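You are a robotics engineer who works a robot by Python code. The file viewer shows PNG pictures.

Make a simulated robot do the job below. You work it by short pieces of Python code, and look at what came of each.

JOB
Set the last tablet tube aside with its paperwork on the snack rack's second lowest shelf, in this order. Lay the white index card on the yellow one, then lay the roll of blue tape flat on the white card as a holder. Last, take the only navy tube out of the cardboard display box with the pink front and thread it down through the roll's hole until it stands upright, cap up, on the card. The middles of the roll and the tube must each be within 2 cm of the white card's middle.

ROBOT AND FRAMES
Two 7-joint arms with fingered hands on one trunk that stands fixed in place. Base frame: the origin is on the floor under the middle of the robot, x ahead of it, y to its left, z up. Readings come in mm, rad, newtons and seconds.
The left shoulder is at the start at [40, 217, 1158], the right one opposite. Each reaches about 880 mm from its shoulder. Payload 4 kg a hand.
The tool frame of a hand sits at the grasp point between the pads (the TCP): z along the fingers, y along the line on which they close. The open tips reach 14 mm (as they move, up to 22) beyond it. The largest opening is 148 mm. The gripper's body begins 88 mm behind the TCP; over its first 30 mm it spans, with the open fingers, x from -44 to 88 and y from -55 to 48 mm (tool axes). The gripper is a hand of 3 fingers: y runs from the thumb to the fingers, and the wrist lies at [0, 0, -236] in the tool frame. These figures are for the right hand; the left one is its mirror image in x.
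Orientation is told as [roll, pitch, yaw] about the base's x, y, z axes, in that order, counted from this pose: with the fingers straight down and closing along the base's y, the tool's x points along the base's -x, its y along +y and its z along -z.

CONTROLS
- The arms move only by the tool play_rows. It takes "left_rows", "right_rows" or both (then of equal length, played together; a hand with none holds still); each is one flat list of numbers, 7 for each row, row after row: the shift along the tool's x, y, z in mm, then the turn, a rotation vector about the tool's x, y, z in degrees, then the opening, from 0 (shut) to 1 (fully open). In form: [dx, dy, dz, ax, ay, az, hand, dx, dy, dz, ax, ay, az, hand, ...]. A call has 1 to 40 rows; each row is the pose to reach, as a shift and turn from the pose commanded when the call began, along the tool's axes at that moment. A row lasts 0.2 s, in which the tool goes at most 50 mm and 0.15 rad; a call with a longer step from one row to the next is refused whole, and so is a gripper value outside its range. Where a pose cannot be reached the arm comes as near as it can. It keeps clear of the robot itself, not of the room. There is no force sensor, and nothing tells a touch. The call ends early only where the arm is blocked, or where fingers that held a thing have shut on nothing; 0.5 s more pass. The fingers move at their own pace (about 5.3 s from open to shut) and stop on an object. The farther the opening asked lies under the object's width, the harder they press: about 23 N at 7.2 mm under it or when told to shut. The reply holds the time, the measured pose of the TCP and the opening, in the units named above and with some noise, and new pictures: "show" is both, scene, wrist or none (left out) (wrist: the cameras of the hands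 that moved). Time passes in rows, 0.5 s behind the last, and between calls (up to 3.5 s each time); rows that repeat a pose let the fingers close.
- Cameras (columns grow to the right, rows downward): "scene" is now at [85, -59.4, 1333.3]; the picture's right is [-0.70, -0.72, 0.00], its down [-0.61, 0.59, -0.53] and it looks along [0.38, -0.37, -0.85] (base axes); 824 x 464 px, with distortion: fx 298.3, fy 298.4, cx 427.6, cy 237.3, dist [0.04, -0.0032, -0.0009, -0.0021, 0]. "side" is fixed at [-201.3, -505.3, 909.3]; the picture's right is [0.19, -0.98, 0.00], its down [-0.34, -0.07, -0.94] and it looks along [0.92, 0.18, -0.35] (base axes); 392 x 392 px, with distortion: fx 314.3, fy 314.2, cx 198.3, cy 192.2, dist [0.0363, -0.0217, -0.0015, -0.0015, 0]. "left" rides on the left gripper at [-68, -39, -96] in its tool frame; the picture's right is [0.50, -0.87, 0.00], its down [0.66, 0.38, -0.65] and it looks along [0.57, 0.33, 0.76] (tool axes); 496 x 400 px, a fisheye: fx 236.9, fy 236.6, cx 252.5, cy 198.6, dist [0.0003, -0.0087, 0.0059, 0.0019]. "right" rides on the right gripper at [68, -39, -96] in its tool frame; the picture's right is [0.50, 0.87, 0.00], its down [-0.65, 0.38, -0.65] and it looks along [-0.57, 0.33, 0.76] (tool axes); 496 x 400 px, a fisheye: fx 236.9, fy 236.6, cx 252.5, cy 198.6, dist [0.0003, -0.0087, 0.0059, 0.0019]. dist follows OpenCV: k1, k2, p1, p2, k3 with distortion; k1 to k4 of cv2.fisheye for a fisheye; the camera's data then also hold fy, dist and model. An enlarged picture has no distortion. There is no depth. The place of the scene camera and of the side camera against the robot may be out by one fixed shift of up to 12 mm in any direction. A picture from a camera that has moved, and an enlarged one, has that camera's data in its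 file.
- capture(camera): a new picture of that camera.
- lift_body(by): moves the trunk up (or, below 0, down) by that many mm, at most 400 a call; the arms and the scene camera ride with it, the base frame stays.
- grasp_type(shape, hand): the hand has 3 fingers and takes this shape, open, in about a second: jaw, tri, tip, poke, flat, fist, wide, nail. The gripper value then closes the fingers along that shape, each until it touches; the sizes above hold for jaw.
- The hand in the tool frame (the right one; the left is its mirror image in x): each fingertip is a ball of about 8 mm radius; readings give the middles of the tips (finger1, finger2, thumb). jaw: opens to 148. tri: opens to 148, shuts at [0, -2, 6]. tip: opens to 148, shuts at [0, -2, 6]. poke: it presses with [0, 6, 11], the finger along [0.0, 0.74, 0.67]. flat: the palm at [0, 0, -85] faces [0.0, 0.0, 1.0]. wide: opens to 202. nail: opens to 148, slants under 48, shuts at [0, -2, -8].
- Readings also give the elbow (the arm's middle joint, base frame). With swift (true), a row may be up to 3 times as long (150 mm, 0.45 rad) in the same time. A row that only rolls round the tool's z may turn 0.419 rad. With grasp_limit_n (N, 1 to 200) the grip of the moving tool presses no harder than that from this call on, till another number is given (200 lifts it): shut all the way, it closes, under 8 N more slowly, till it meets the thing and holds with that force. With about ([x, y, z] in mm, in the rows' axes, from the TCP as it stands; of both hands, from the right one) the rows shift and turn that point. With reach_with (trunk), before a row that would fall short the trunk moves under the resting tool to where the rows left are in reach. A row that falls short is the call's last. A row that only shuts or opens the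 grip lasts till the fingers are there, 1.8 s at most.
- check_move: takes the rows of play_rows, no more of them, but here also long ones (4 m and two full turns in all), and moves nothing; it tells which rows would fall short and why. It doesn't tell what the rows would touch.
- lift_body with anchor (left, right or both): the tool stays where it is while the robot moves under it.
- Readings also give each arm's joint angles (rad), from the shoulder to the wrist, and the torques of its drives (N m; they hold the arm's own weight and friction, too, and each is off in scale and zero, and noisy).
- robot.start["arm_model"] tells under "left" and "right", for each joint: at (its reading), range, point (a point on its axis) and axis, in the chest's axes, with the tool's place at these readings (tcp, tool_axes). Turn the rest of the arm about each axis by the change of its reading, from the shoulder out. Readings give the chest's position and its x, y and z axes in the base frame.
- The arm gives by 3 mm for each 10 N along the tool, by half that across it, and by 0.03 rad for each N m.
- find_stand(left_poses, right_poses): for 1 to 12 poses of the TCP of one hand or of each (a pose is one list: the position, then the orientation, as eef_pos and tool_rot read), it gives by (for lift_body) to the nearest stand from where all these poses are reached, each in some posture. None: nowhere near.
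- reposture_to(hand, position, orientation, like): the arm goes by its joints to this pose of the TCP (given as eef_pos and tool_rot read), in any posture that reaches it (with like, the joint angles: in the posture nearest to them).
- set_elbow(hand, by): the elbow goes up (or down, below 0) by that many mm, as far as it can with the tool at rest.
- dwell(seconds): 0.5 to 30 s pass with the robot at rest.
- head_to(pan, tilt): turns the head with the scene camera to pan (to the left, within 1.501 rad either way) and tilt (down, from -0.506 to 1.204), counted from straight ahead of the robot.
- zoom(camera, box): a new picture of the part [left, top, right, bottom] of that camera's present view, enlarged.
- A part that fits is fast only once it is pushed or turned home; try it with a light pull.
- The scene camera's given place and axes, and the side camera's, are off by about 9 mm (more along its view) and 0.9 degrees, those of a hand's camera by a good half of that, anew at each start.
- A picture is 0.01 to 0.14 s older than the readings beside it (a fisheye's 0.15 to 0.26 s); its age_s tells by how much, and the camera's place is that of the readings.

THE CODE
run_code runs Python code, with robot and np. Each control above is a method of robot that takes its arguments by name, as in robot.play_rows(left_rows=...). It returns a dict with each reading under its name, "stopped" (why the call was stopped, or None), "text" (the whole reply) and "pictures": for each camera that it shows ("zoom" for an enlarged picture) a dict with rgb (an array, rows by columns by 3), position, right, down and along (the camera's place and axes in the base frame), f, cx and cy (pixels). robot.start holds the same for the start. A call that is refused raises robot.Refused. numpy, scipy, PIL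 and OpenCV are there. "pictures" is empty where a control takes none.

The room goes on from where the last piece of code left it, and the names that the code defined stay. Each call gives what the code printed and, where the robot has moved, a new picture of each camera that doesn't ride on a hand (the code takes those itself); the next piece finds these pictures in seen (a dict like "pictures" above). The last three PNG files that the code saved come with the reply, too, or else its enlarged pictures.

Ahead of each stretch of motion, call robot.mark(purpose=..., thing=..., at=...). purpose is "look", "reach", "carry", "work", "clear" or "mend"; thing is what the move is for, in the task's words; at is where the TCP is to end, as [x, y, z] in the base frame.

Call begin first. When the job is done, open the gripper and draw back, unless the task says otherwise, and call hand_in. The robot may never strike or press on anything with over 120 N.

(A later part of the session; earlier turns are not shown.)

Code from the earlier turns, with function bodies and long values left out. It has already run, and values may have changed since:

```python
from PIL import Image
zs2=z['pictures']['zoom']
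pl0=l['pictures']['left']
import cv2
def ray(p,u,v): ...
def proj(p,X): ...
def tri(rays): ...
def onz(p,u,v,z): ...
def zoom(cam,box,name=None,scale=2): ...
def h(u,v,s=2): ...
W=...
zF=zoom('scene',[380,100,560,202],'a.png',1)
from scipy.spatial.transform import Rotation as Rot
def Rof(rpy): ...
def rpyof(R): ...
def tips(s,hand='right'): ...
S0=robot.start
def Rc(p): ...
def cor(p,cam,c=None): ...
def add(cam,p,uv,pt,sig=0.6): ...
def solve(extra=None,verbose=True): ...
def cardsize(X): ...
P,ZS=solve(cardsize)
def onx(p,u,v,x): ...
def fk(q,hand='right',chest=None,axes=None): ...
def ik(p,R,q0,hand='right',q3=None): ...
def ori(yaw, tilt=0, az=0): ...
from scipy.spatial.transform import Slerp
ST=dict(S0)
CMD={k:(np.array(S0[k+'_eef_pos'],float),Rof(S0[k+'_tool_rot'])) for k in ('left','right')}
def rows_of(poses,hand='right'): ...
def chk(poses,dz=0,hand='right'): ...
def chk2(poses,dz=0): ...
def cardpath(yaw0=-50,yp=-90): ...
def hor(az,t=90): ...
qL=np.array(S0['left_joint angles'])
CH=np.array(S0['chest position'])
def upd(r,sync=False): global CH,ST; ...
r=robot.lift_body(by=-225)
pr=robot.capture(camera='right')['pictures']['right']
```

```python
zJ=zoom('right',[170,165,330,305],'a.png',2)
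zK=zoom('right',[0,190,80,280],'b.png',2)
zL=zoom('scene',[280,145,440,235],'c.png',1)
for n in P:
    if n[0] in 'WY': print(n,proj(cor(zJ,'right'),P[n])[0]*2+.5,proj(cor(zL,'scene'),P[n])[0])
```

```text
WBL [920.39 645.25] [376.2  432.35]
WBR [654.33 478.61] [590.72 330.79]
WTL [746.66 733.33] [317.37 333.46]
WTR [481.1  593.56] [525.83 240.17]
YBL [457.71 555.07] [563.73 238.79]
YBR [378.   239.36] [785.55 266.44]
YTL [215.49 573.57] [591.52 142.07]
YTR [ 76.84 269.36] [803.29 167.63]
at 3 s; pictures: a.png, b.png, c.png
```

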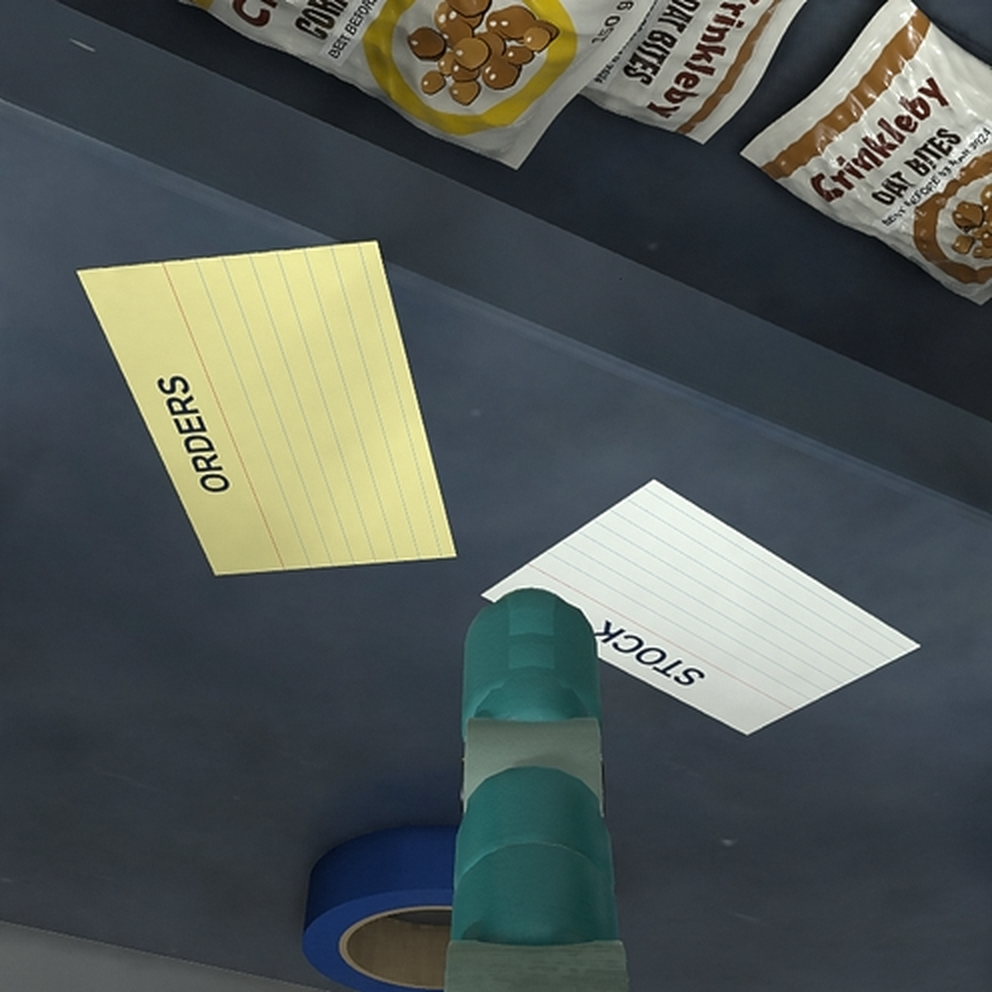

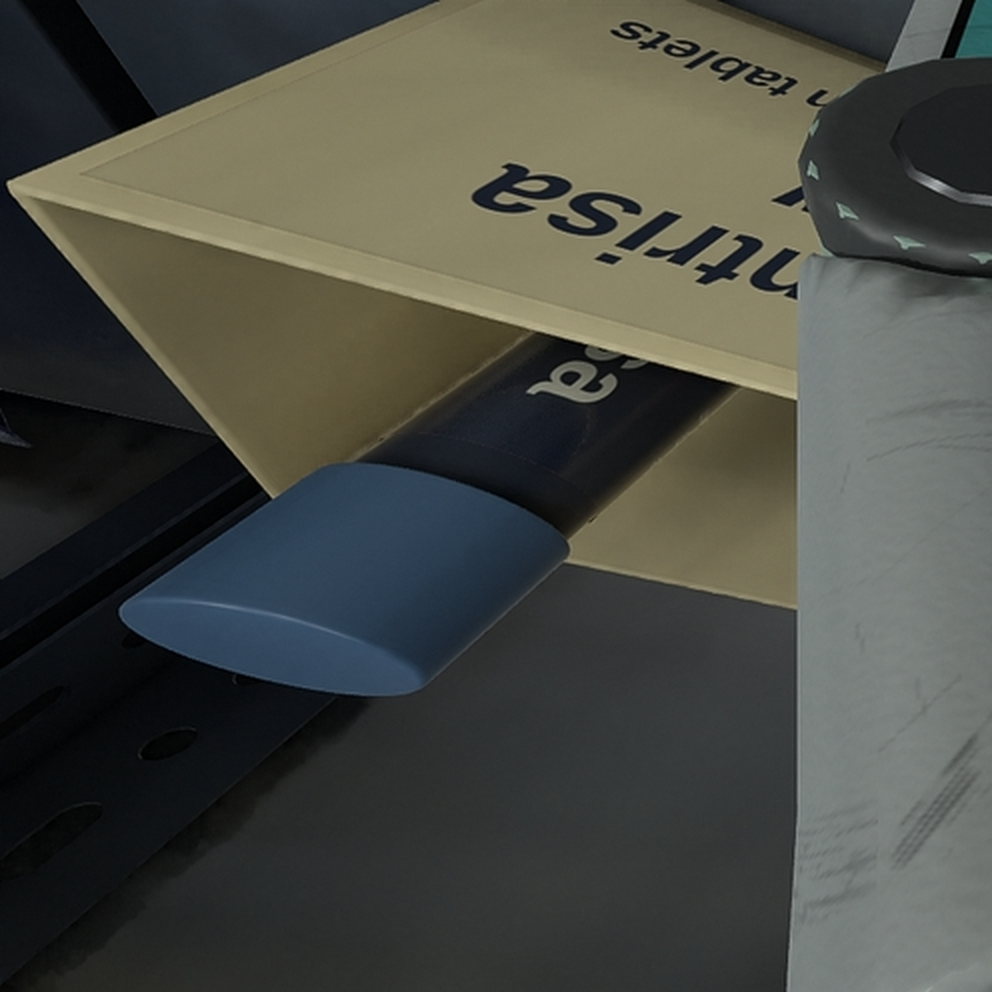

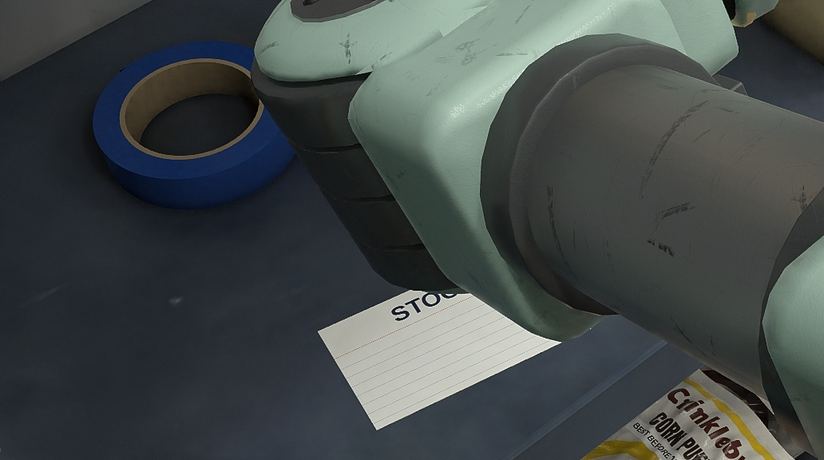

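```python
for n,uv in {'WBL':(921,646),'WBR':(654,479),'WTL':(747,735),'WTR':(481,595),'YBL':(457,556),'YBR':(377,240),'YTL':(215,575),'YTR':(76,270)}.items(): add('right',zJ,h(*uv),n,.5)
add('scene',zL,(318,331),'WTL');add('scene',zL,(377,430),'WBL')
add('right',zK,h(6,186),'B_FRt')
add('right',zK,h(272,645),'cap',1);add('side',zs2,(224,96),'cap',1);add('scene',zF,(368,243),'cap',3)
P,ZS=solve(cardsize)
cJ=cor(zJ,'right'); print('edge',[onz(cJ,*h(*q),ZS-.3) for q in [(0,99),(500,308),(990,516)]])
from scipy.interpolate import PchipInterpolator
from scipy.spatial.transform import RotationSpline
GR={'left':1.,'right':1.}
def plan(wps,hand='right',v=35,w=.11,n=None,g=None,ease=.25):
    ps=[CMD[hand][0]]+[np.array(x[0],float) for x in wps]; Rs=[CMD[hand][1]]+[x[1] for x in wps]
    s=[0]
    for i in range(1,len(ps)):
        s.append(s[-1]+max(np.linalg.norm(ps[i]-ps[i-1])/v,Rot.from_matrix(Rs[i]@Rs[i-1].T).magnitude()/w,1e-3))
    fp=PchipInterpolator(s,np.array(ps)); fr=Slerp(s,Rot.from_matrix(np.array(Rs)))
    if n is None: n=max(2,int(np.ceil(s[-1]/(1-ease*.8))))
    t=(np.arange(n)+.5)/n; vel=np.minimum(1,.2+.8*np.minimum(t,1-t)/ease); u=np.minimum(np.cumsum(vel)/vel.sum(),1)*s[-1]
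    g=GR[hand] if g is None else g
    return [(fp(x),fr(x).as_matrix(),g(i/(n-1)) if callable(g) else g) for i,x in enumerate(u)]
def play(poses,left=None,**kw):
    a={'right_rows':rows_of(poses)}
    if left: a['left_rows']=rows_of(left,'left')
    r=robot.play_rows(**a,**kw)
    CMD['right']=(np.array(poses[-1][0],float),poses[-1][1]); GR['right']=poses[-1][2]
    if left: CMD['left']=(np.array(left[-1][0],float),left[-1][1])
    upd(r)
    if r['stopped'] or not r['text'].startswith('time'): print(r['text'][:600])
    return r
def check(poses,left=None):
    a={'right_rows':rows_of(poses)}
    if left: a['left_rows']=rows_of(left,'left')
    return ' | '.join(l[:400] for l in robot.check_move(**a)['text'].split('\n') if 'fingertips' not in l)
WC=np.mean([P['W'+k] for k in W],0); YC=np.mean([P['Y'+k] for k in W],0); print(WC,YC)
tgt=np.array([WC[0]+3,WC[1],ZS+14+22])
ps=plan([([470,-378,545],ori(-32)),(tgt,ori(-50))],n=18,g=.257)
pl=plan([([325,80,470],CMD['left'][1])],'left',n=18)
c=check(ps,pl); print(c)
if c.startswith('every'):
    robot.mark(purpose='reach',thing='white index card',at=list(map(float,tgt)))
    r=play(ps,pl)
    pr=robot.capture(camera='right')['pictures']['right']
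    Image.fromarray(pr['rgb']).resize((992,800),Image.LANCZOS).save('c.png')
    zM=zoom('side',[130,170,250,290],'a.png',2)
```

```text
cost 13.422233074446288 n 60 shelf z 446.00469979820315 0.9442752544030361
{'side': array([ 4.37,  9.6 ,  0.62, -0.99, -0.12, -0.51]), 'scene': array([ 5.92,  6.48, -0.93,  0.41,  0.54, -0.36]), 'right': array([-1.47,  1.89,  5.03, -0.1 , -0.15, -0.04])}
B_BLt [ 654.6  -600.6   551.65] [2.44 1.15 1.78]
B_BRt [ 652.8  -788.41  550.29] [2.11 1.53 1.55]
B_FLb [ 531.93 -599.56  446.13] [1.3  0.95 1.02]
B_FLt [ 529.81 -599.45  552.38] [1.72 0.93 1.43]
B_FRb [ 529.99 -787.88  445.93] [1.54 1.14 1.02]
B_FRt [ 529.76 -786.68  551.21] [1.59 1.19 1.17]
WBL [ 524.66 -236.47  446.13] [1.31 0.94 0.96]
WBR [ 498.   -360.63  445.96] [1.16 0.85 0.99]
WTL [ 598.93 -252.46  446.06] [1.34 1.02 0.96]
WTR [ 572.3  -376.52  445.92] [1.21 0.94 0.99]
YBL [ 558.22 -392.57  446.04] [1.16 0.9  0.98]
YBR [ 456.96 -469.37  445.86] [1.06 0.75 1.  ]
YTL [ 604.24 -453.39  446.04] [1.17 0.97 0.98]
YTR [ 502.91 -529.95  445.98] [1.12 0.8  1.  ]
cap [ 562.1  -708.97  607.98] [3.48 1.81 1.59]
tape [ 763.29 -289.24  469.14] [2.21 1.47 1.81]
edge [array([ 462.19, -560.34,  445.7 ]), array([ 461.8, -432.3,  445.7]), array([ 462.41, -264.49,  445.7 ])]
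[ 548.47 -306.52  446.02] [ 530.58 -461.32  445.98]
every row is in reach
t 8.2 stopped None pos [549.9, -305.3, 482.4] cmd [ 551.47 -306.52  482.  ] roterr [ 0.1   0.15 -0.13] w 37.6
 q [0.813, -0.236, 0.815, 1.257, 1.7, 2.142, 1.049] tau [23.93, -2.2, -4.36, 3.19, -0.17, 0.24, -0.08] elbow [316.5, -154.3, 701.9] tips [[22.4, 14.2, 5.8], [-23.8, 13.7, 6.3], [0.1, -27.5, 5.6]] chest [4.6, -0.0, 933.1]
at 8 s; pictures: scene, side, c.png, a.png
```

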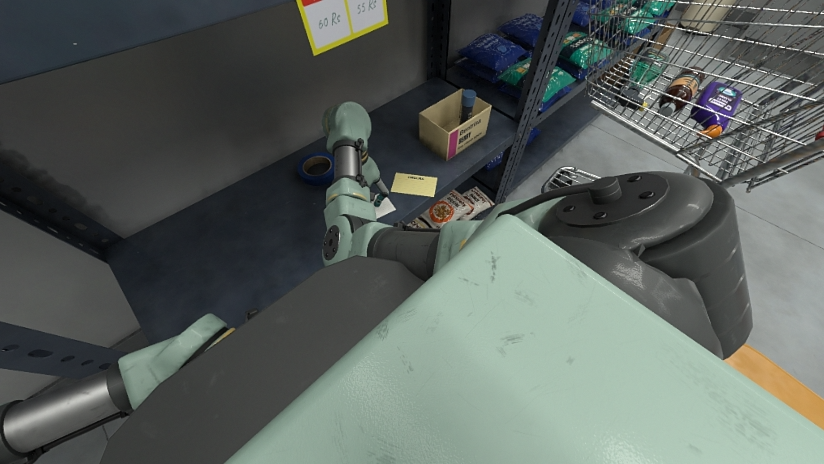

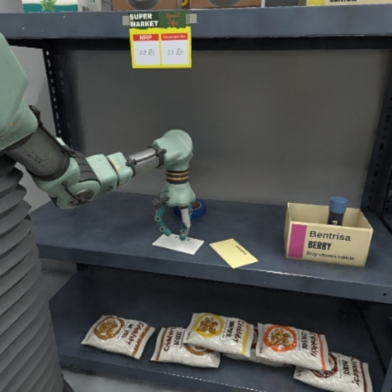

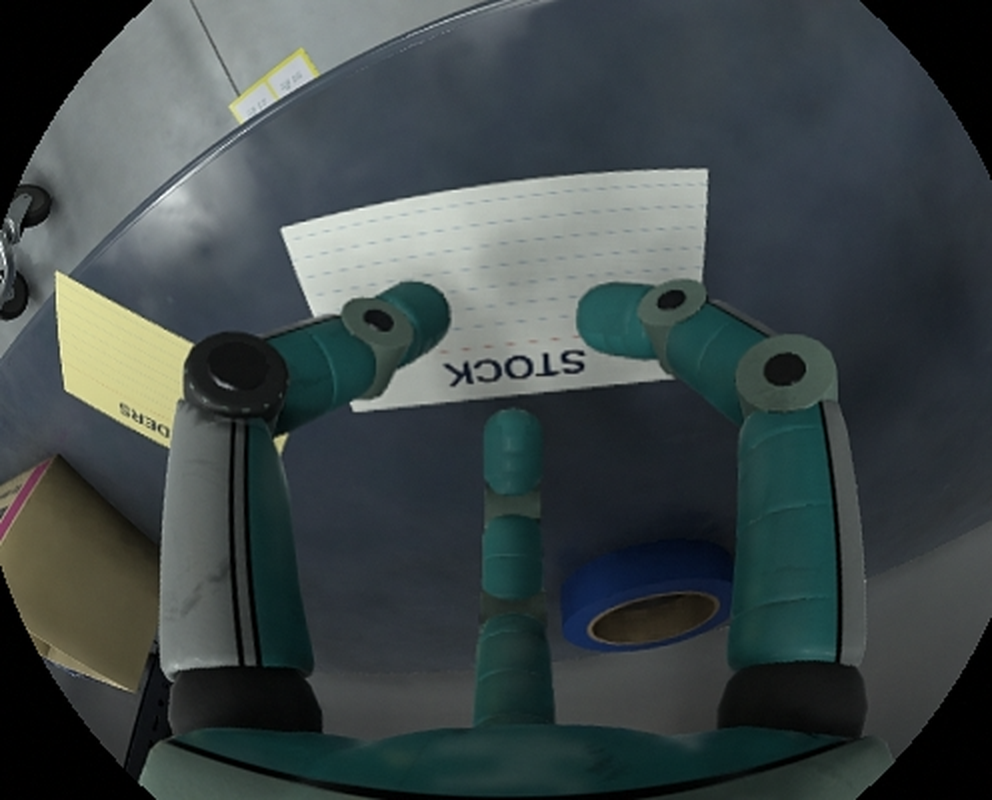

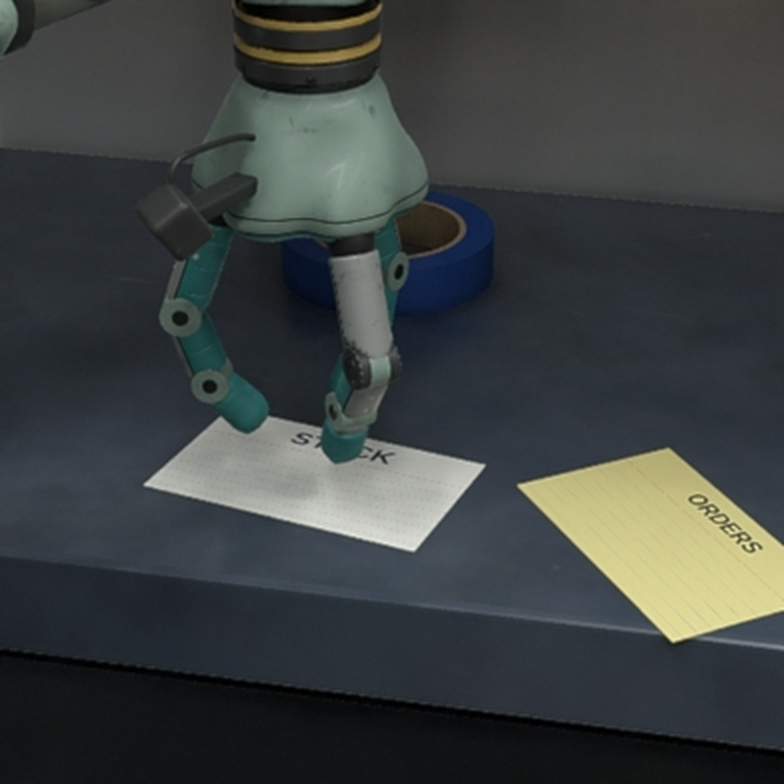

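```python
def corner(cam,X,half=14,show=None):
    p0=cor(robot.capture(camera=cam)['pictures'][cam],cam); u,v=proj(p0,X)[0]
    p=zoom(cam,[max(0,int(u-half)),max(0,int(v-half)),int(u+half),int(v+half)]); return p
ims=[];zz={}
for n in ('WBR','WBL','WTR'):
    p=corner('right',P[n],25); zz[n]=p; im=p['rgb'].copy(); uv=proj(cor(p,'right'),P[n])[0]; print(n,uv); cv2.circle(im,tuple(int(x) for x in uv),3,(255,0,0),1); ims.append(im)
Image.fromarray(np.hstack(ims)).save('a.png')
zN=zoom('scene',[385,80,535,165],'b.png',1)
print(proj(cor(zN,'scene'),P['cap']))
zO=zoom('right',[270,250,380,340],'c.png',2)
```

```text
WBR [283.09 277.98]
WBL [225.43 277.72]
WTR [260.99 249.15]
[[463.59  73.38]]
at 8 s; pictures: a.png, b.png, c.png
```

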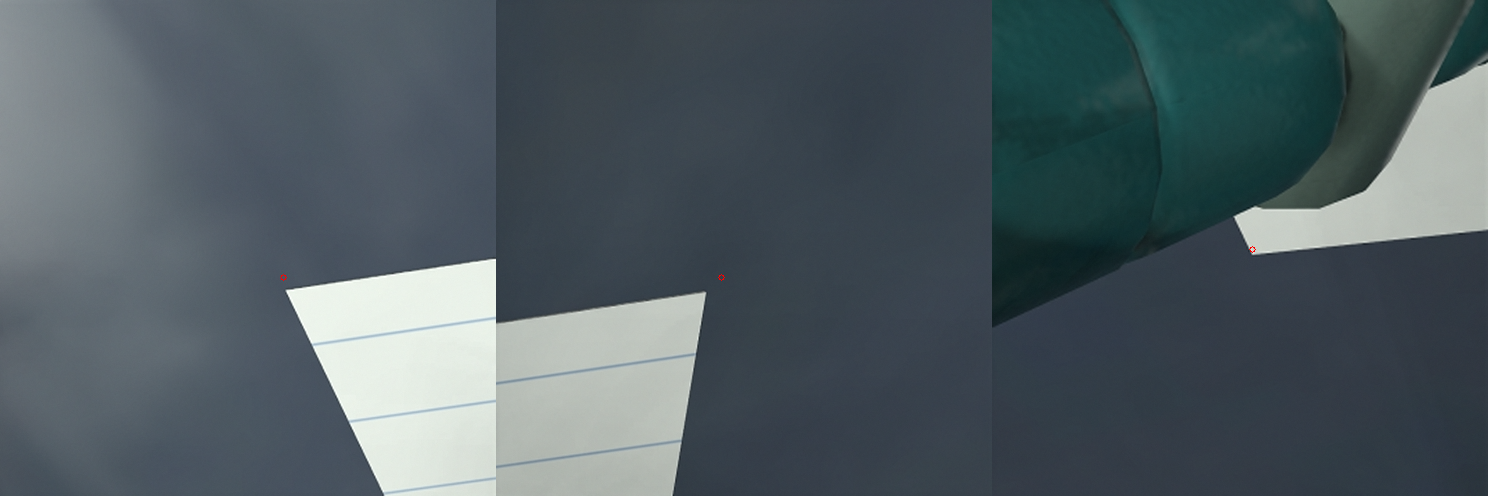

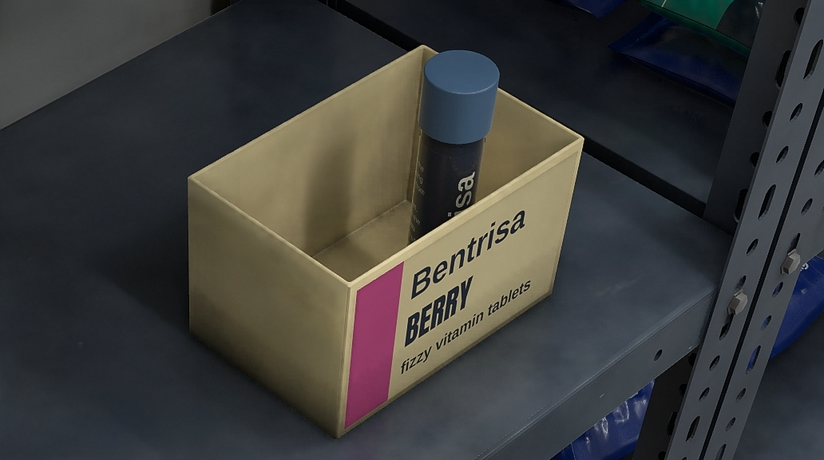

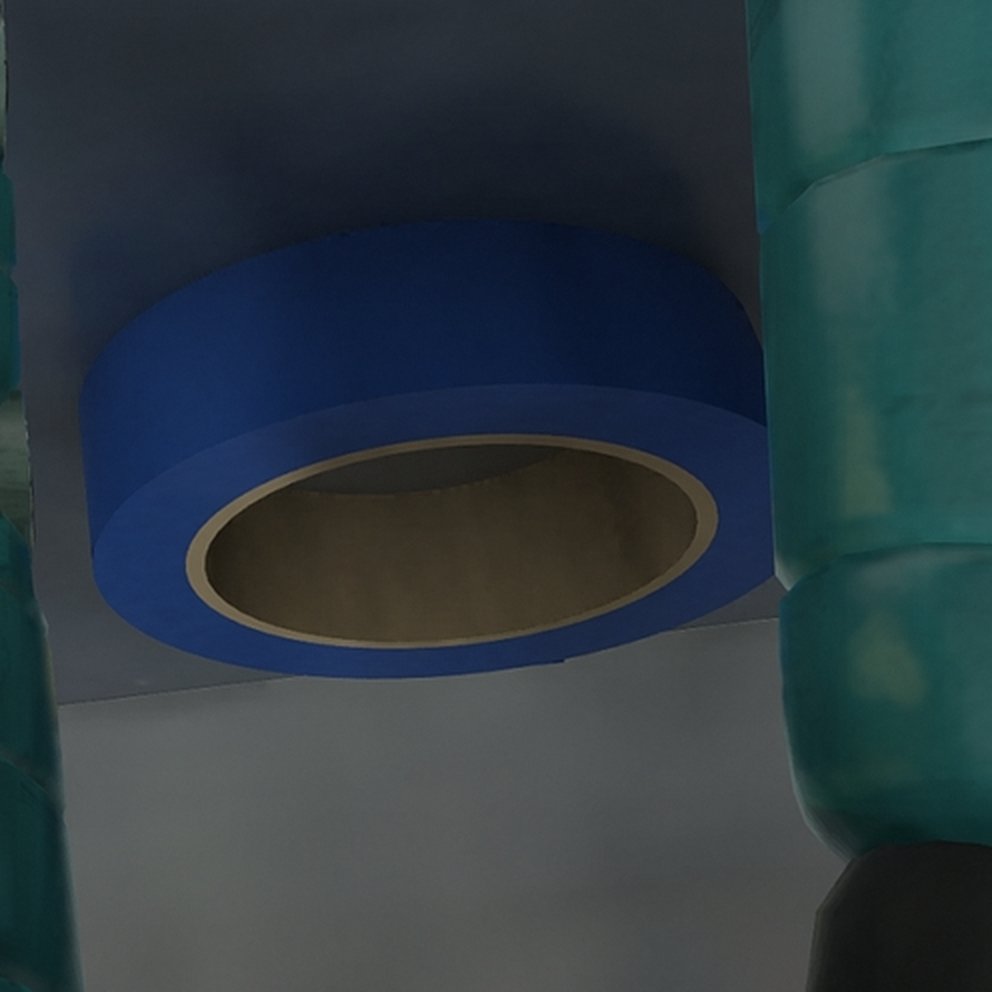

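```python
add('right',zz['WBR'],(286,290),'WBR',.5);add('right',zz['WBL'],(706-496,292),'WBL',.5);add('right',zz['WTR'],(1252-992,255),'WTR',.5)
for n,uv in {'cap':(461,72),'B_BLt':(188,177),'B_BRt':(424,44),'B_FRt':(585,138),'B_FLt':(349,286),'B_FLb':(339,439),'B_FRb':(553,294)}.items(): add('scene',zN,uv,n,.8)
P,ZS=solve(cardsize)
WC=np.mean([P['W'+k] for k in W],0); YC=np.mean([P['Y'+k] for k in W],0); print(WC,YC)
tgt=np.array([551,-306.5,ZS+14-2])
ps=plan([(tgt,ori(-50))],n=5,ease=.4)
robot.mark(purpose='reach',thing='white index card',at=list(map(float,tgt)))
r=play(ps)
pr=robot.capture(camera='right')['pictures']['right']
Image.fromarray(pr['rgb']).resize((992,800),Image.LANCZOS).save('c.png')
zM=zoom('side',[140,195,220,275],'a.png',2)
```

```text
cost 19.079960148579683 n 70 shelf z 446.13821774491004 0.8146279749002016
{'side': array([ 2.87, 10.49,  0.12, -0.92,  0.03, -0.5 ]), 'scene': array([ 7.17,  7.07, -1.38,  0.46,  0.49, -0.23]), 'right': array([-1.35,  1.81,  4.6 , -0.11, -0.25,  0.04])}
B_BLt [ 655.55 -601.73  551.28] [1.41 0.71 1.27]
B_BRt [ 652.11 -789.61  550.86] [1.51 1.13 1.31]
B_FLb [ 531.57 -600.4   446.3 ] [0.83 0.65 0.89]
B_FLt [ 531.91 -600.36  550.88] [1.12 0.65 1.16]
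B_FRb [ 529.06 -788.65  446.05] [1.01 0.84 0.9 ]
B_FRt [ 528.92 -787.47  551.53] [1.13 0.89 1.06]
WBL [ 525.12 -237.22  446.25] [0.79 0.58 0.85]
WBR [ 498.32 -361.21  446.04] [0.61 0.56 0.83]
WTL [ 599.4  -253.3   446.24] [0.82 0.59 0.86]
WTR [ 572.59 -377.27  446.04] [0.62 0.54 0.84]
YBL [ 558.44 -393.33  446.19] [0.7  0.55 0.86]
YBR [ 456.97 -469.92  445.97] [0.62 0.56 0.87]
YTL [ 604.38 -454.26  446.2 ] [0.7  0.55 0.87]
YTR [ 502.84 -530.61  446.1 ] [0.68 0.54 0.87]
cap [ 562.76 -710.32  607.98] [1.68 1.18 1.21]
tape [ 764.03 -290.38  469.34] [1.81 0.92 1.71]
[ 548.86 -307.25  446.14] [ 530.66 -462.03  446.12]
t 9.4 stopped None pos [550.7, -305.9, 462.2] cmd [ 551.   -306.5   458.14] roterr [-0.07  0.17 -0.02] w 37.8
 q [0.794, -0.222, 0.82, 1.203, 1.768, 2.059, 1.121] tau [19.98, -1.36, -3.46, 2.63, 0.01, 0.08, 0.0] elbow [312.6, -158.4, 698.5] tips [[22.4, 14.2, 5.8], [-23.8, 13.7, 6.3], [0.1, -27.5, 5.6]] chest [4.3, 0.2, 933.2]
at 9 s; pictures: scene, side, c.png, a.png
```

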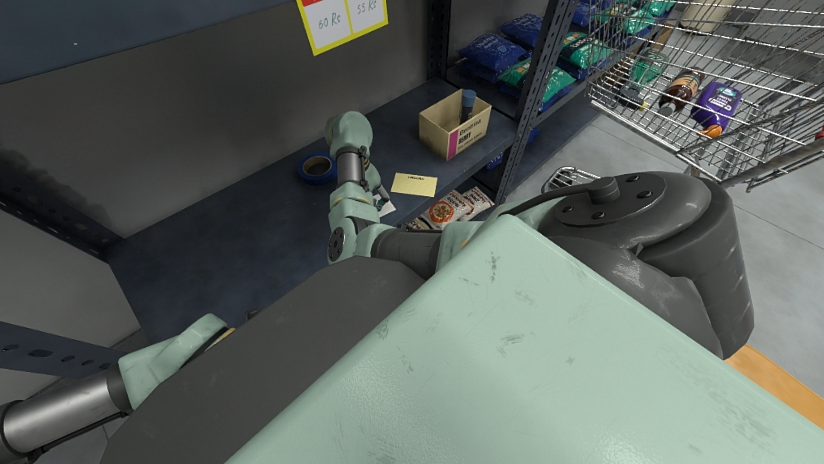

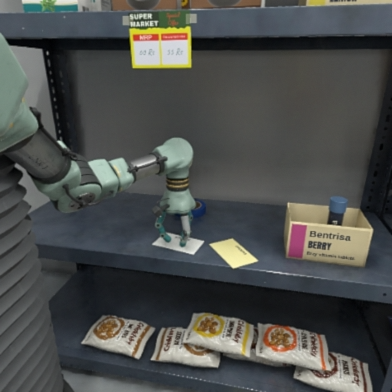

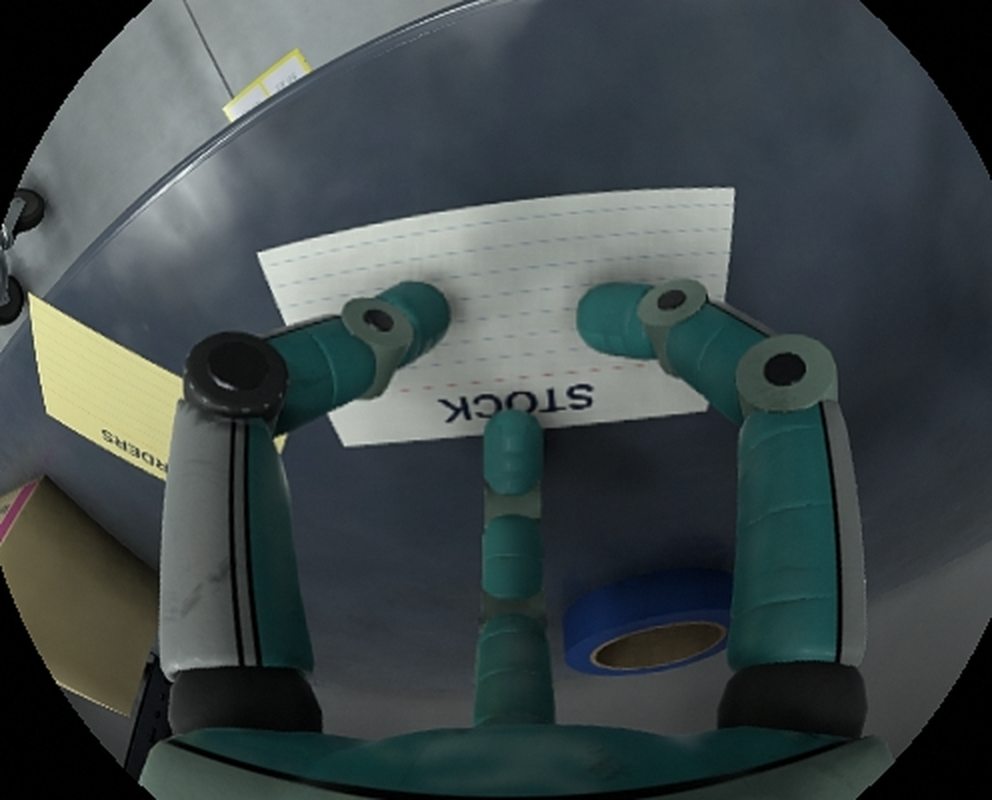

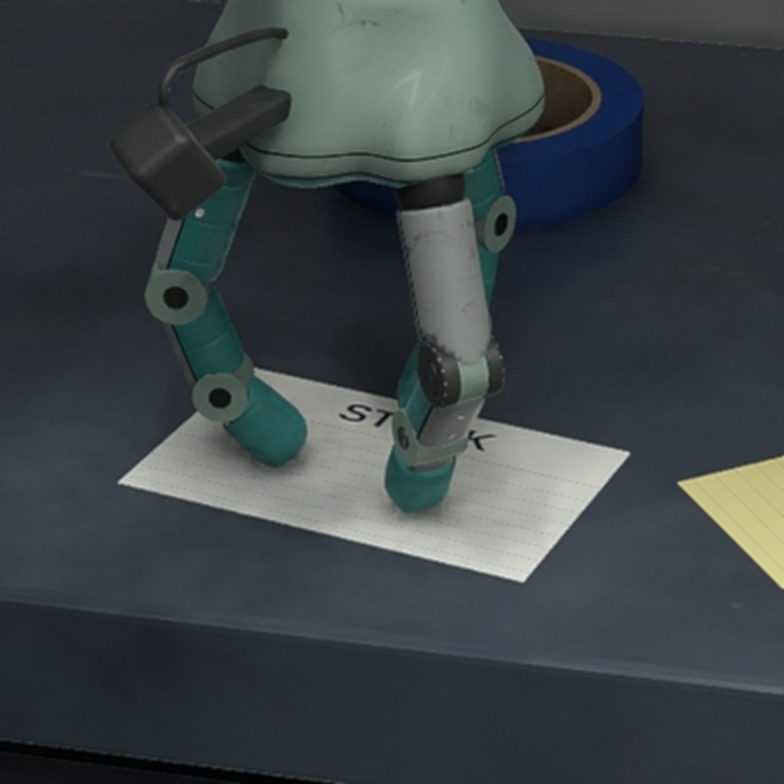

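```python
def ang(a,b): d=b-a; return np.degrees(np.arctan2(d[1],d[0]))
dth=ang(P['YBL'],P['YBR'])-ang(P['WBL'],P['WBR']); print(dth)
Rz=lambda a: Rot.from_euler('z',a,degrees=True).as_matrix()
tcp0=np.array(ST['right_eef_pos'])
loc={k:P['W'+k]-tcp0 for k in W}
tgt=np.array([434,-318,0])-Rz(dth)@loc['BR']; tgt[2]=460.2; print(tgt)
ps=plan([(tgt,ori(-50+dth))],n=11)
ps=[(np.array([p[0],p[1],460.2]),R,g) for p,R,g in ps]
Yp=np.array([P['Y'+k][:2] for k in W],np.float32)
for p,R,g in ps:
    M=R@CMD['right'][1].T; Wp=np.array([(p+M@loc[k])[:2] for k in W],np.float32)
    print(round(min([-cv2.pointPolygonTest(Yp,tuple(map(float,x)),True) for x in Wp]+[-cv2.pointPolygonTest(Wp,tuple(map(float,x)),True) for x in Yp]),1),end=' ')
c=check(ps); print(c)
if c.startswith('every'):
    robot.mark(purpose='work',thing='white index card',at=list(map(float,tgt)))
    r=play(ps)
    pr=robot.capture(camera='right')['pictures']['right']
    Image.fromarray(pr['rgb']).resize((992,800),Image.LANCZOS).save('c.png')
    zM=zoom('side',[140,185,260,305],'a.png',2)
```

```text
-40.75945175730561
[ 509.79 -310.3   460.2 ]
16.9 14.1 13.4 18.7 24.7 31.0 37.8 44.8 51.6 56.5 59.1 every row is in reach
t 12.2 stopped None pos [510.7, -311.0, 461.6] cmd [ 509.79 -310.3   460.2 ] roterr [ 0.    0.17 -0.23] w 38.4
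 q [0.703, -0.269, 0.815, 1.419, 1.707, 2.183, 1.665] tau [20.42, -2.14, -3.8, 2.88, -0.21, 0.19, -0.09] elbow [287.9, -142.4, 673.0] tips [[23.4, 13.8, 6.3], [-23.8, 13.7, 6.3], [0.1, -27.5, 5.6]] chest [4.3, 0.2, 932.8]
at 12 s; pictures: scene, side, c.png, a.png
```

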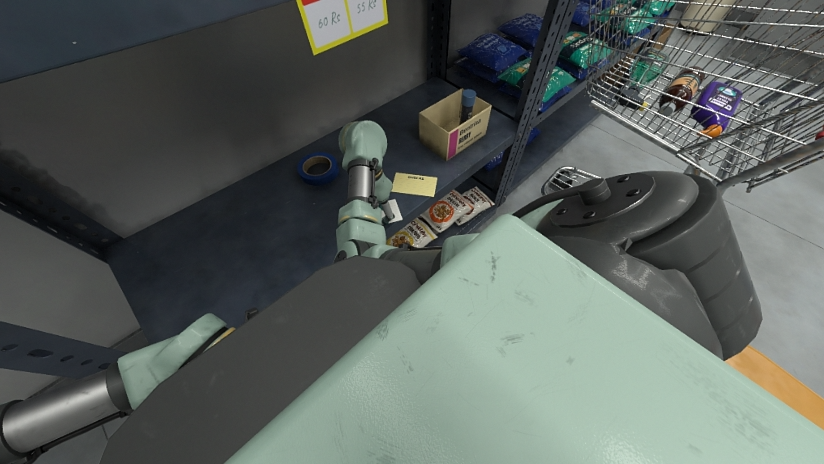

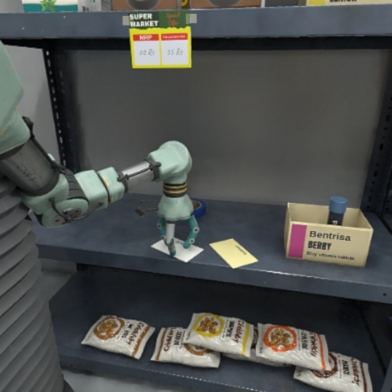

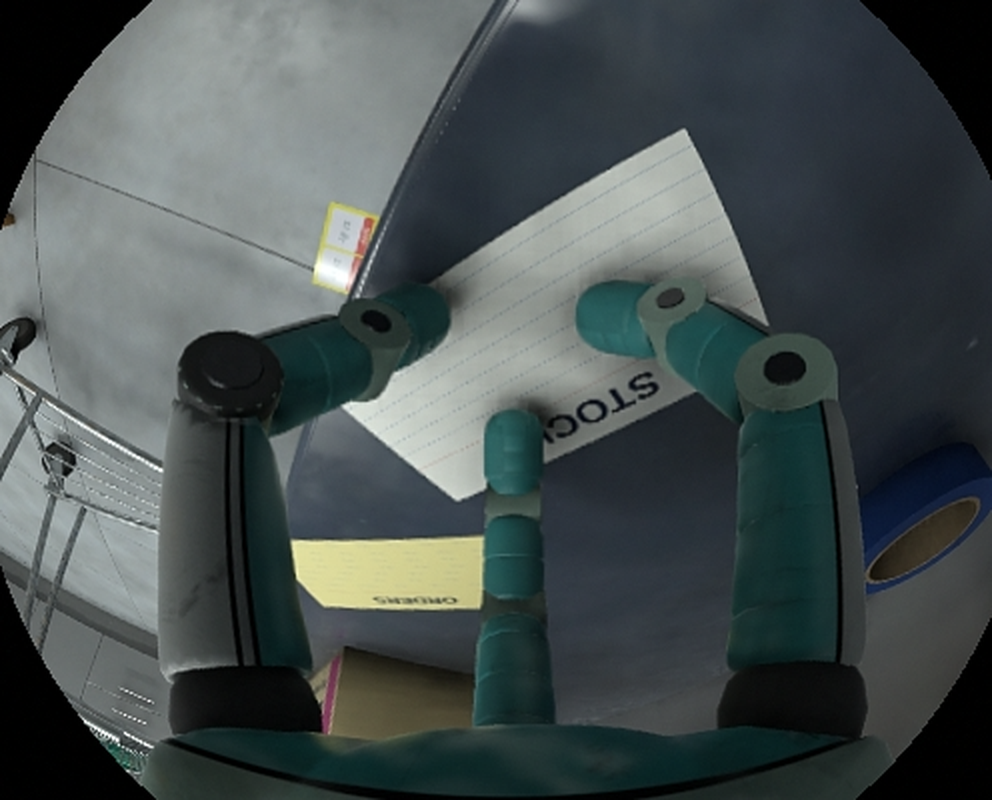

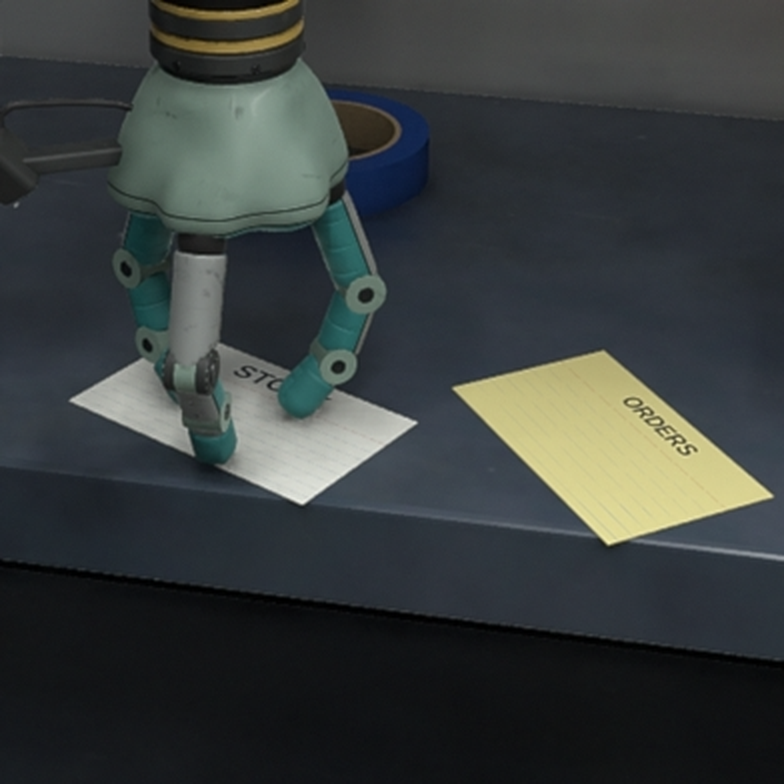

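```python
def fitcard(obs,z=None):
    z=ZS if z is None else z
    L={'TL':(-63.5,38.1),'TR':(63.5,38.1),'BR':(63.5,-38.1),'BL':(-63.5,-38.1)}
    A=np.array([L[k] for k,_,_ in obs]); B=np.array([onz(p,*uv,z)[:2] for _,p,uv in obs])
    a=A-A.mean(0); b=B-B.mean(0); th=np.arctan2((a[:,0]*b[:,1]-a[:,1]*b[:,0]).sum(),(a*b).sum())
    M=Rz(np.degrees(th))[:2,:2]; c=B.mean(0)-M@A.mean(0)
    C={k:M@v+c for k,v in L.items()}
    print('centre',c,'angle',np.degrees(th),'res',np.linalg.norm(A@M.T+c-B,axis=1),C); return c,np.degrees(th),C
cM=cor(zM,'side'); cr=cor(pr,'right')
c,th,C=fitcard([('BL',cM,h(69,402)),('BR',cM,h(303,505)),('TR',cM,h(417,423)),('BL',cr,h(685,128)),('TR',cr,h(457,502))])
print('tips in card frame',(tips(ST)[:,:2]-c)@Rz(th)[:2,:2],tips(ST))
fitcard([('BL',cM,h(452,388)),('BR',cM,h(611,546)),('TR',cM,h(774,496)),('TL',cM,h(604,350))])
print('edge',[onz(cr,*h(*q),ZS-2) for q in [(492,3),(350,290),(287,485)]])
```

```text
centre [ 520.47 -311.24] angle -115.86112500879995 res [1.04 0.77 1.33 1.12 1.66] {'TL': array([ 582.45, -270.72]), 'TR': array([ 527.06, -385.  ]), 'BR': array([ 458.49, -351.76]), 'BL': array([ 513.88, -237.48])}
tips in card frame [[-22.98  -6.24]
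 [ 19.88  13.53]
 [ 15.53 -33.9 ]] [[ 524.88 -287.84  455.26]
 [ 523.97 -335.03  455.26]
 [ 483.19 -310.43  456.08]]
centre [ 530.26 -462.12] angle -142.7711611473265 res [0.15 0.78 0.54 0.45] {'TL': array([ 603.87, -454.04]), 'TR': array([ 502.75, -530.88]), 'BR': array([ 456.64, -470.2 ]), 'BL': array([ 557.77, -393.37])}
edge [array([ 462.93, -236.55,  444.14]), array([ 462.73, -318.49,  444.14]), array([ 462.7 , -417.92,  444.14])]
at 12 s; pictures: none, as the robot has not moved
```

```python
def dvec(az): return np.array([np.cos(np.radians(az)),np.sin(np.radians(az)),0])
for az in (0,10,19):
    d=dvec(az); pp=np.array([444,-348,448.])
    path=[([486,-310,460],ori(-91,4)),(pp+[15,20,40],hor(az/2,25)),(pp-d*25+[0,0,25],hor(az,60)),(pp-d*35,hor(az)),(pp,hor(az)),([444,-470,450],hor(az-27)),([410,-465,445],hor(az-27))]
    print(az,chk(path))
```

```text
0 right hand would fall short: row 1, 2, 3, 4, 5, 6, 7 (row 1: the arm would meet the robot's body; short by 24.0 mm and 0.07 rad; another posture of the arm reaches the last pose; with reach_with the robot looks for a place from which the rows are in reach)
10 right hand would fall short: row 1, 2, 3, 4, 5, 6, 7 (row 1: the arm would meet the robot's body; short by 24.0 mm and 0.07 rad; another posture of the arm reaches the last pose; with reach_with the robot looks for a place from which the rows are in reach)
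19 right hand would fall short: row 1, 2, 3, 4, 5, 6, 7 (row 1: the arm would meet the robot's body; short by 24.0 mm and 0.07 rad; another posture of the arm reaches the last pose; with reach_with the robot looks for a place from which the rows are in reach)
at 12 s; pictures: scene, side
```

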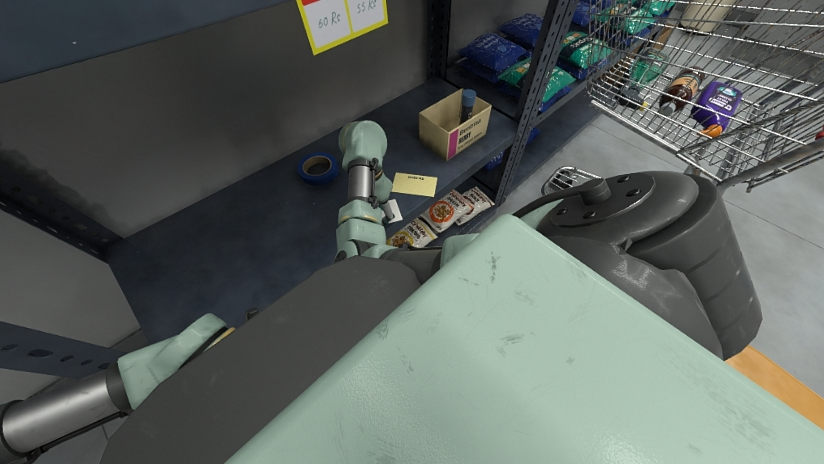

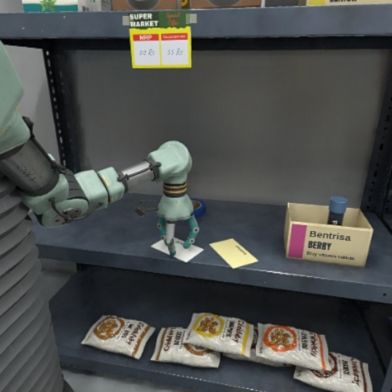

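```python
for t,R in (([486,-310,460],ori(-91)),([486,-325,460],ori(-91)),([486,-335,460],ori(-91,2)),([510,-310,490],ori(-91)),([505,-310,460],ori(-91))):
    print(t,check(plan([(t,R)],n=5)))
q0=np.array(ST['right_joint angles'])
q=q0
for q3 in (.8,.5,.25,0,-.25,-.5):
    q,e=ik(np.array([486,-315,460]),ori(-91),q,q3=q3); print(q,e,fk(q)[2][3])
for q3 in (-1.5,-1,-.5,0):
  for az in (0,19):
    q,e=ik(np.array([444,-348,445]),ori(90+az,90,az),np.array([0,.7,q3,1.5,1.4,.8,1.8]),q3=q3); print(az,q,e,fk(q)[2][3])
pl=robot.capture(camera='left')['pictures']['left']
Image.fromarray(pl['rgb']).resize((992,800),Image.LANCZOS).save('c.png')
z=zoom('side',[0,30,200,230],'a.png',2)
```

```text
[486, -310, 460] right hand would fall short: row 2, 3, 4, 5 (row 2: the arm would meet the robot's body; short by 9.0 mm and 0.0 rad; another posture of the arm reaches the last pose; with reach_with the robot looks for a place from which the rows are in reach)
[486, -325, 460] right hand would fall short: row 2, 3, 4, 5 (row 2: the arm would meet the robot's body; short by 10.0 mm and 0.0 rad; another posture of the arm reaches the last pose; with reach_with the robot looks for a place from which the rows are in reach)
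[486, -335, 460] right hand would fall short: row 1, 2, 3, 4, 5 (row 1: the arm would meet the robot's body; short by 3.0 mm and 0.0 rad; another posture of the arm reaches the last pose; with reach_with the robot looks for a place from which the rows are in reach)
[510, -310, 490] every row is in reach
[505, -310, 460] right hand would fall short: row 4, 5 (row 4: the arm would meet the robot's body; short by 3.0 mm and 0.0 rad; another posture of the arm reaches the last pose; with reach_with the robot looks for a place from which the rows are in reach)
[ 0.65 -0.27  0.8   1.49  1.71  2.23  1.61] 0.00010167880019961135 [ 272.11 -138.7   661.19]
[ 0.53 -0.11  0.5   1.49  1.85  2.45  1.7 ] 0.00018293210540788128 [ 244.81 -189.64  631.37]
[0.46 0.06 0.25 1.49 2.06 2.55 1.86] 0.0003098986953172749 [ 226.61 -244.06  620.1 ]
[0.44 0.24 0.   1.49 2.39 2.51 2.15] 0.0006720990171171667 [ 216.07 -302.57  624.91]
[ 0.46  0.42 -0.25  1.49  2.77  2.35  2.49] 0.0007970879016901426 [ 214.5  -356.17  644.51]
[ 0.5   0.47 -0.39  1.49  2.86  2.31  2.61] 9.1654651567747 [ 221.94 -371.56  657.33]
0 [ 0.29  0.84 -1.5   1.4   1.29  1.49  2.13] 0.0005107445838070668 [ 117.59 -467.89  680.39]
19 [ 0.32  0.91 -1.5   1.23  0.94  1.31  2.57] 0.0012953489696756102 [ 118.98 -484.04  698.09]
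0 [ 0.02  0.78 -1.    1.4   1.15  1.17  2.23] 0.0007307494544870075 [  59.87 -453.85  656.59]
19 [ 0.06  0.85 -1.    1.23  0.7   1.06  2.76] 0.0018592011911147776 [  71.   -473.04  675.5 ]
0 [-0.2   0.6  -0.5   1.4   0.87  0.81  2.46] 0.0014964735880340075 [   4.32 -409.98  625.41]
19 [-0.14  0.72 -0.54  1.26  0.36  0.84  3.  ] 5.464318137345995 [  25.69 -443.1   647.25]
0 [-0.28  0.33 -0.04  1.41  0.2   0.52  3.  ] 3.0175268132594706 [ -29.04 -331.46  593.  ]
19 [-0.25  0.59 -0.3   1.37  0.28  0.67  3.  ] 27.80089159718856 [  -9.06 -411.52  628.21]
at 12 s; pictures: scene, side, c.png, a.png
```

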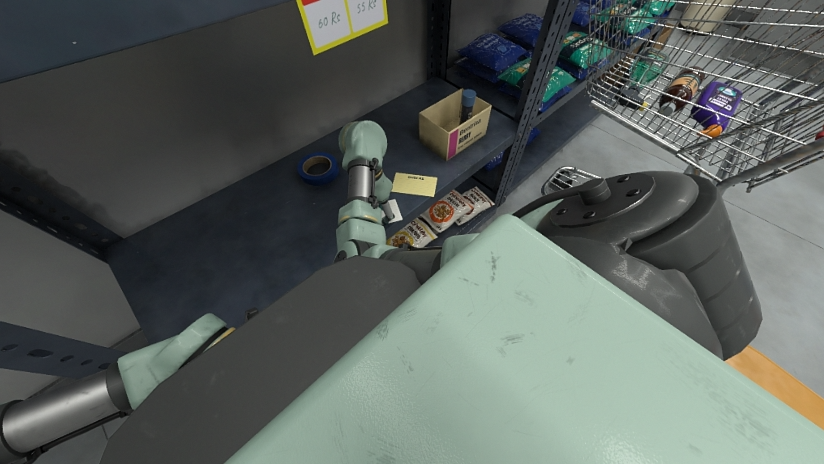

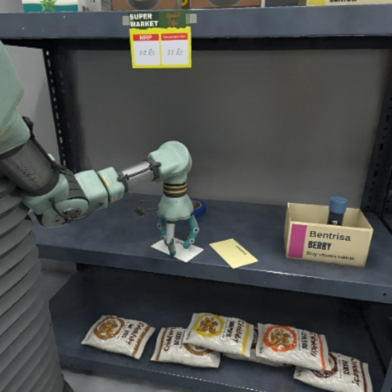

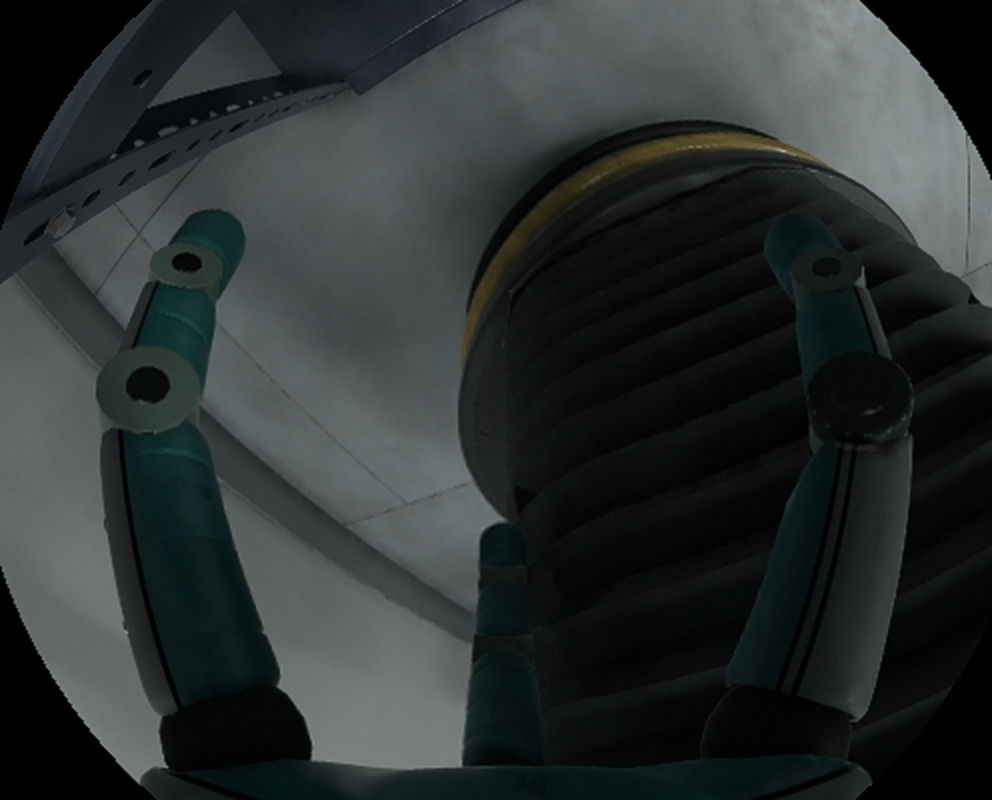

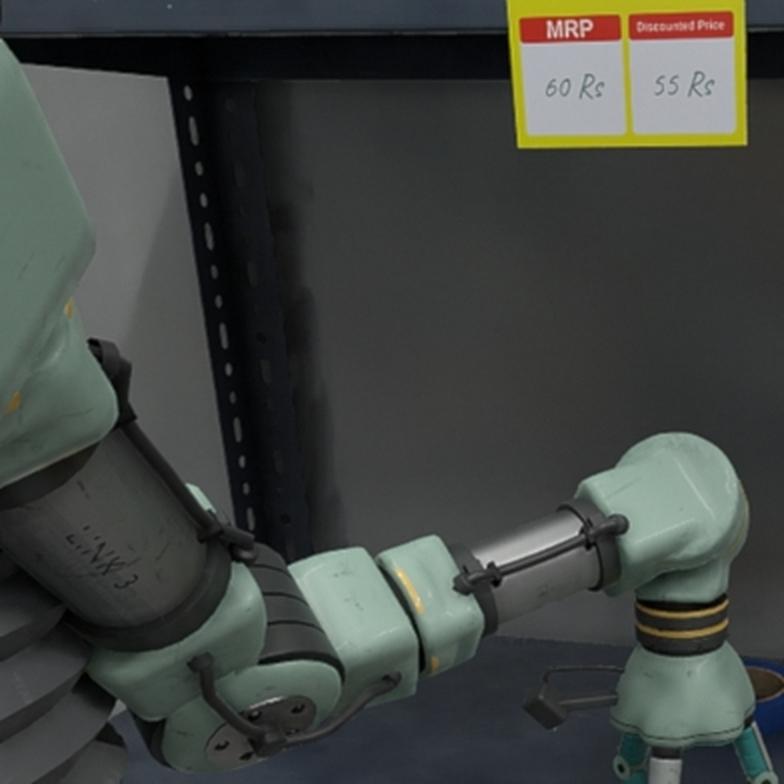

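```python
robot.mark(purpose='work',thing='white index card',at=[486,-312,460])
r=robot.set_elbow(hand='right',by=-45); upd(r); print(r['text'][:300])
for t,R in (([486,-310,460],ori(-91)),([486,-315,460],ori(-91,3))):
    print(t,check(plan([(t,R)],n=5)))
```

```text
t 12.7 stopped None pos [510.9, -310.7, 462.0] cmd [ 509.79 -310.3   460.2 ] roterr [ 0.12  0.17 -0.11] w 36.9
 q [0.705, -0.269, 0.815, 1.419, 1.707, 2.185, 1.663] tau [19.45, -1.67, -3.83, 3.09, -0.1, -0.02, -0.04] elbow [287.9, -137.1, 674.9] tips [[23.1, 13.0, 5.7], [-23.8, 13.7, 6.3], [0.1, -27.5, 5.6]] chest [4.2, 0.2, 932.8]
time: 12.7
left_eef_pos: [324.6, 79.5, 471.1]
left_tool_rot: [0.0, 0.001, -0.001]
left_grip_width: 147.8
left_shape: jaw
left_fingertips: [[-70.9, 40.8, 5.3], [70.8, 41.4, 5.9], [0.0, -82.1, 5.8]]
left_joint angles: [1.178, 0.433, -1.925, 2.075, -2.62, 1.58, -0.255]
left_joint torques: [14.47, -0.36
[486, -310, 460] right hand would fall short: row 2, 3, 4, 5 (row 2: the arm would meet the robot's body; short by 9.0 mm and 0.0 rad; another posture of the arm reaches the last pose; with reach_with the robot looks for a place from which the rows are in reach)
[486, -315, 460] right hand would fall short: row 2, 3, 4, 5 (row 2: the arm would meet the robot's body; short by 9.0 mm and 0.017 rad; another posture of the arm reaches the last pose; with reach_with the robot looks for a place from which the rows are in reach)
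at 13 s; pictures: scene, side
```

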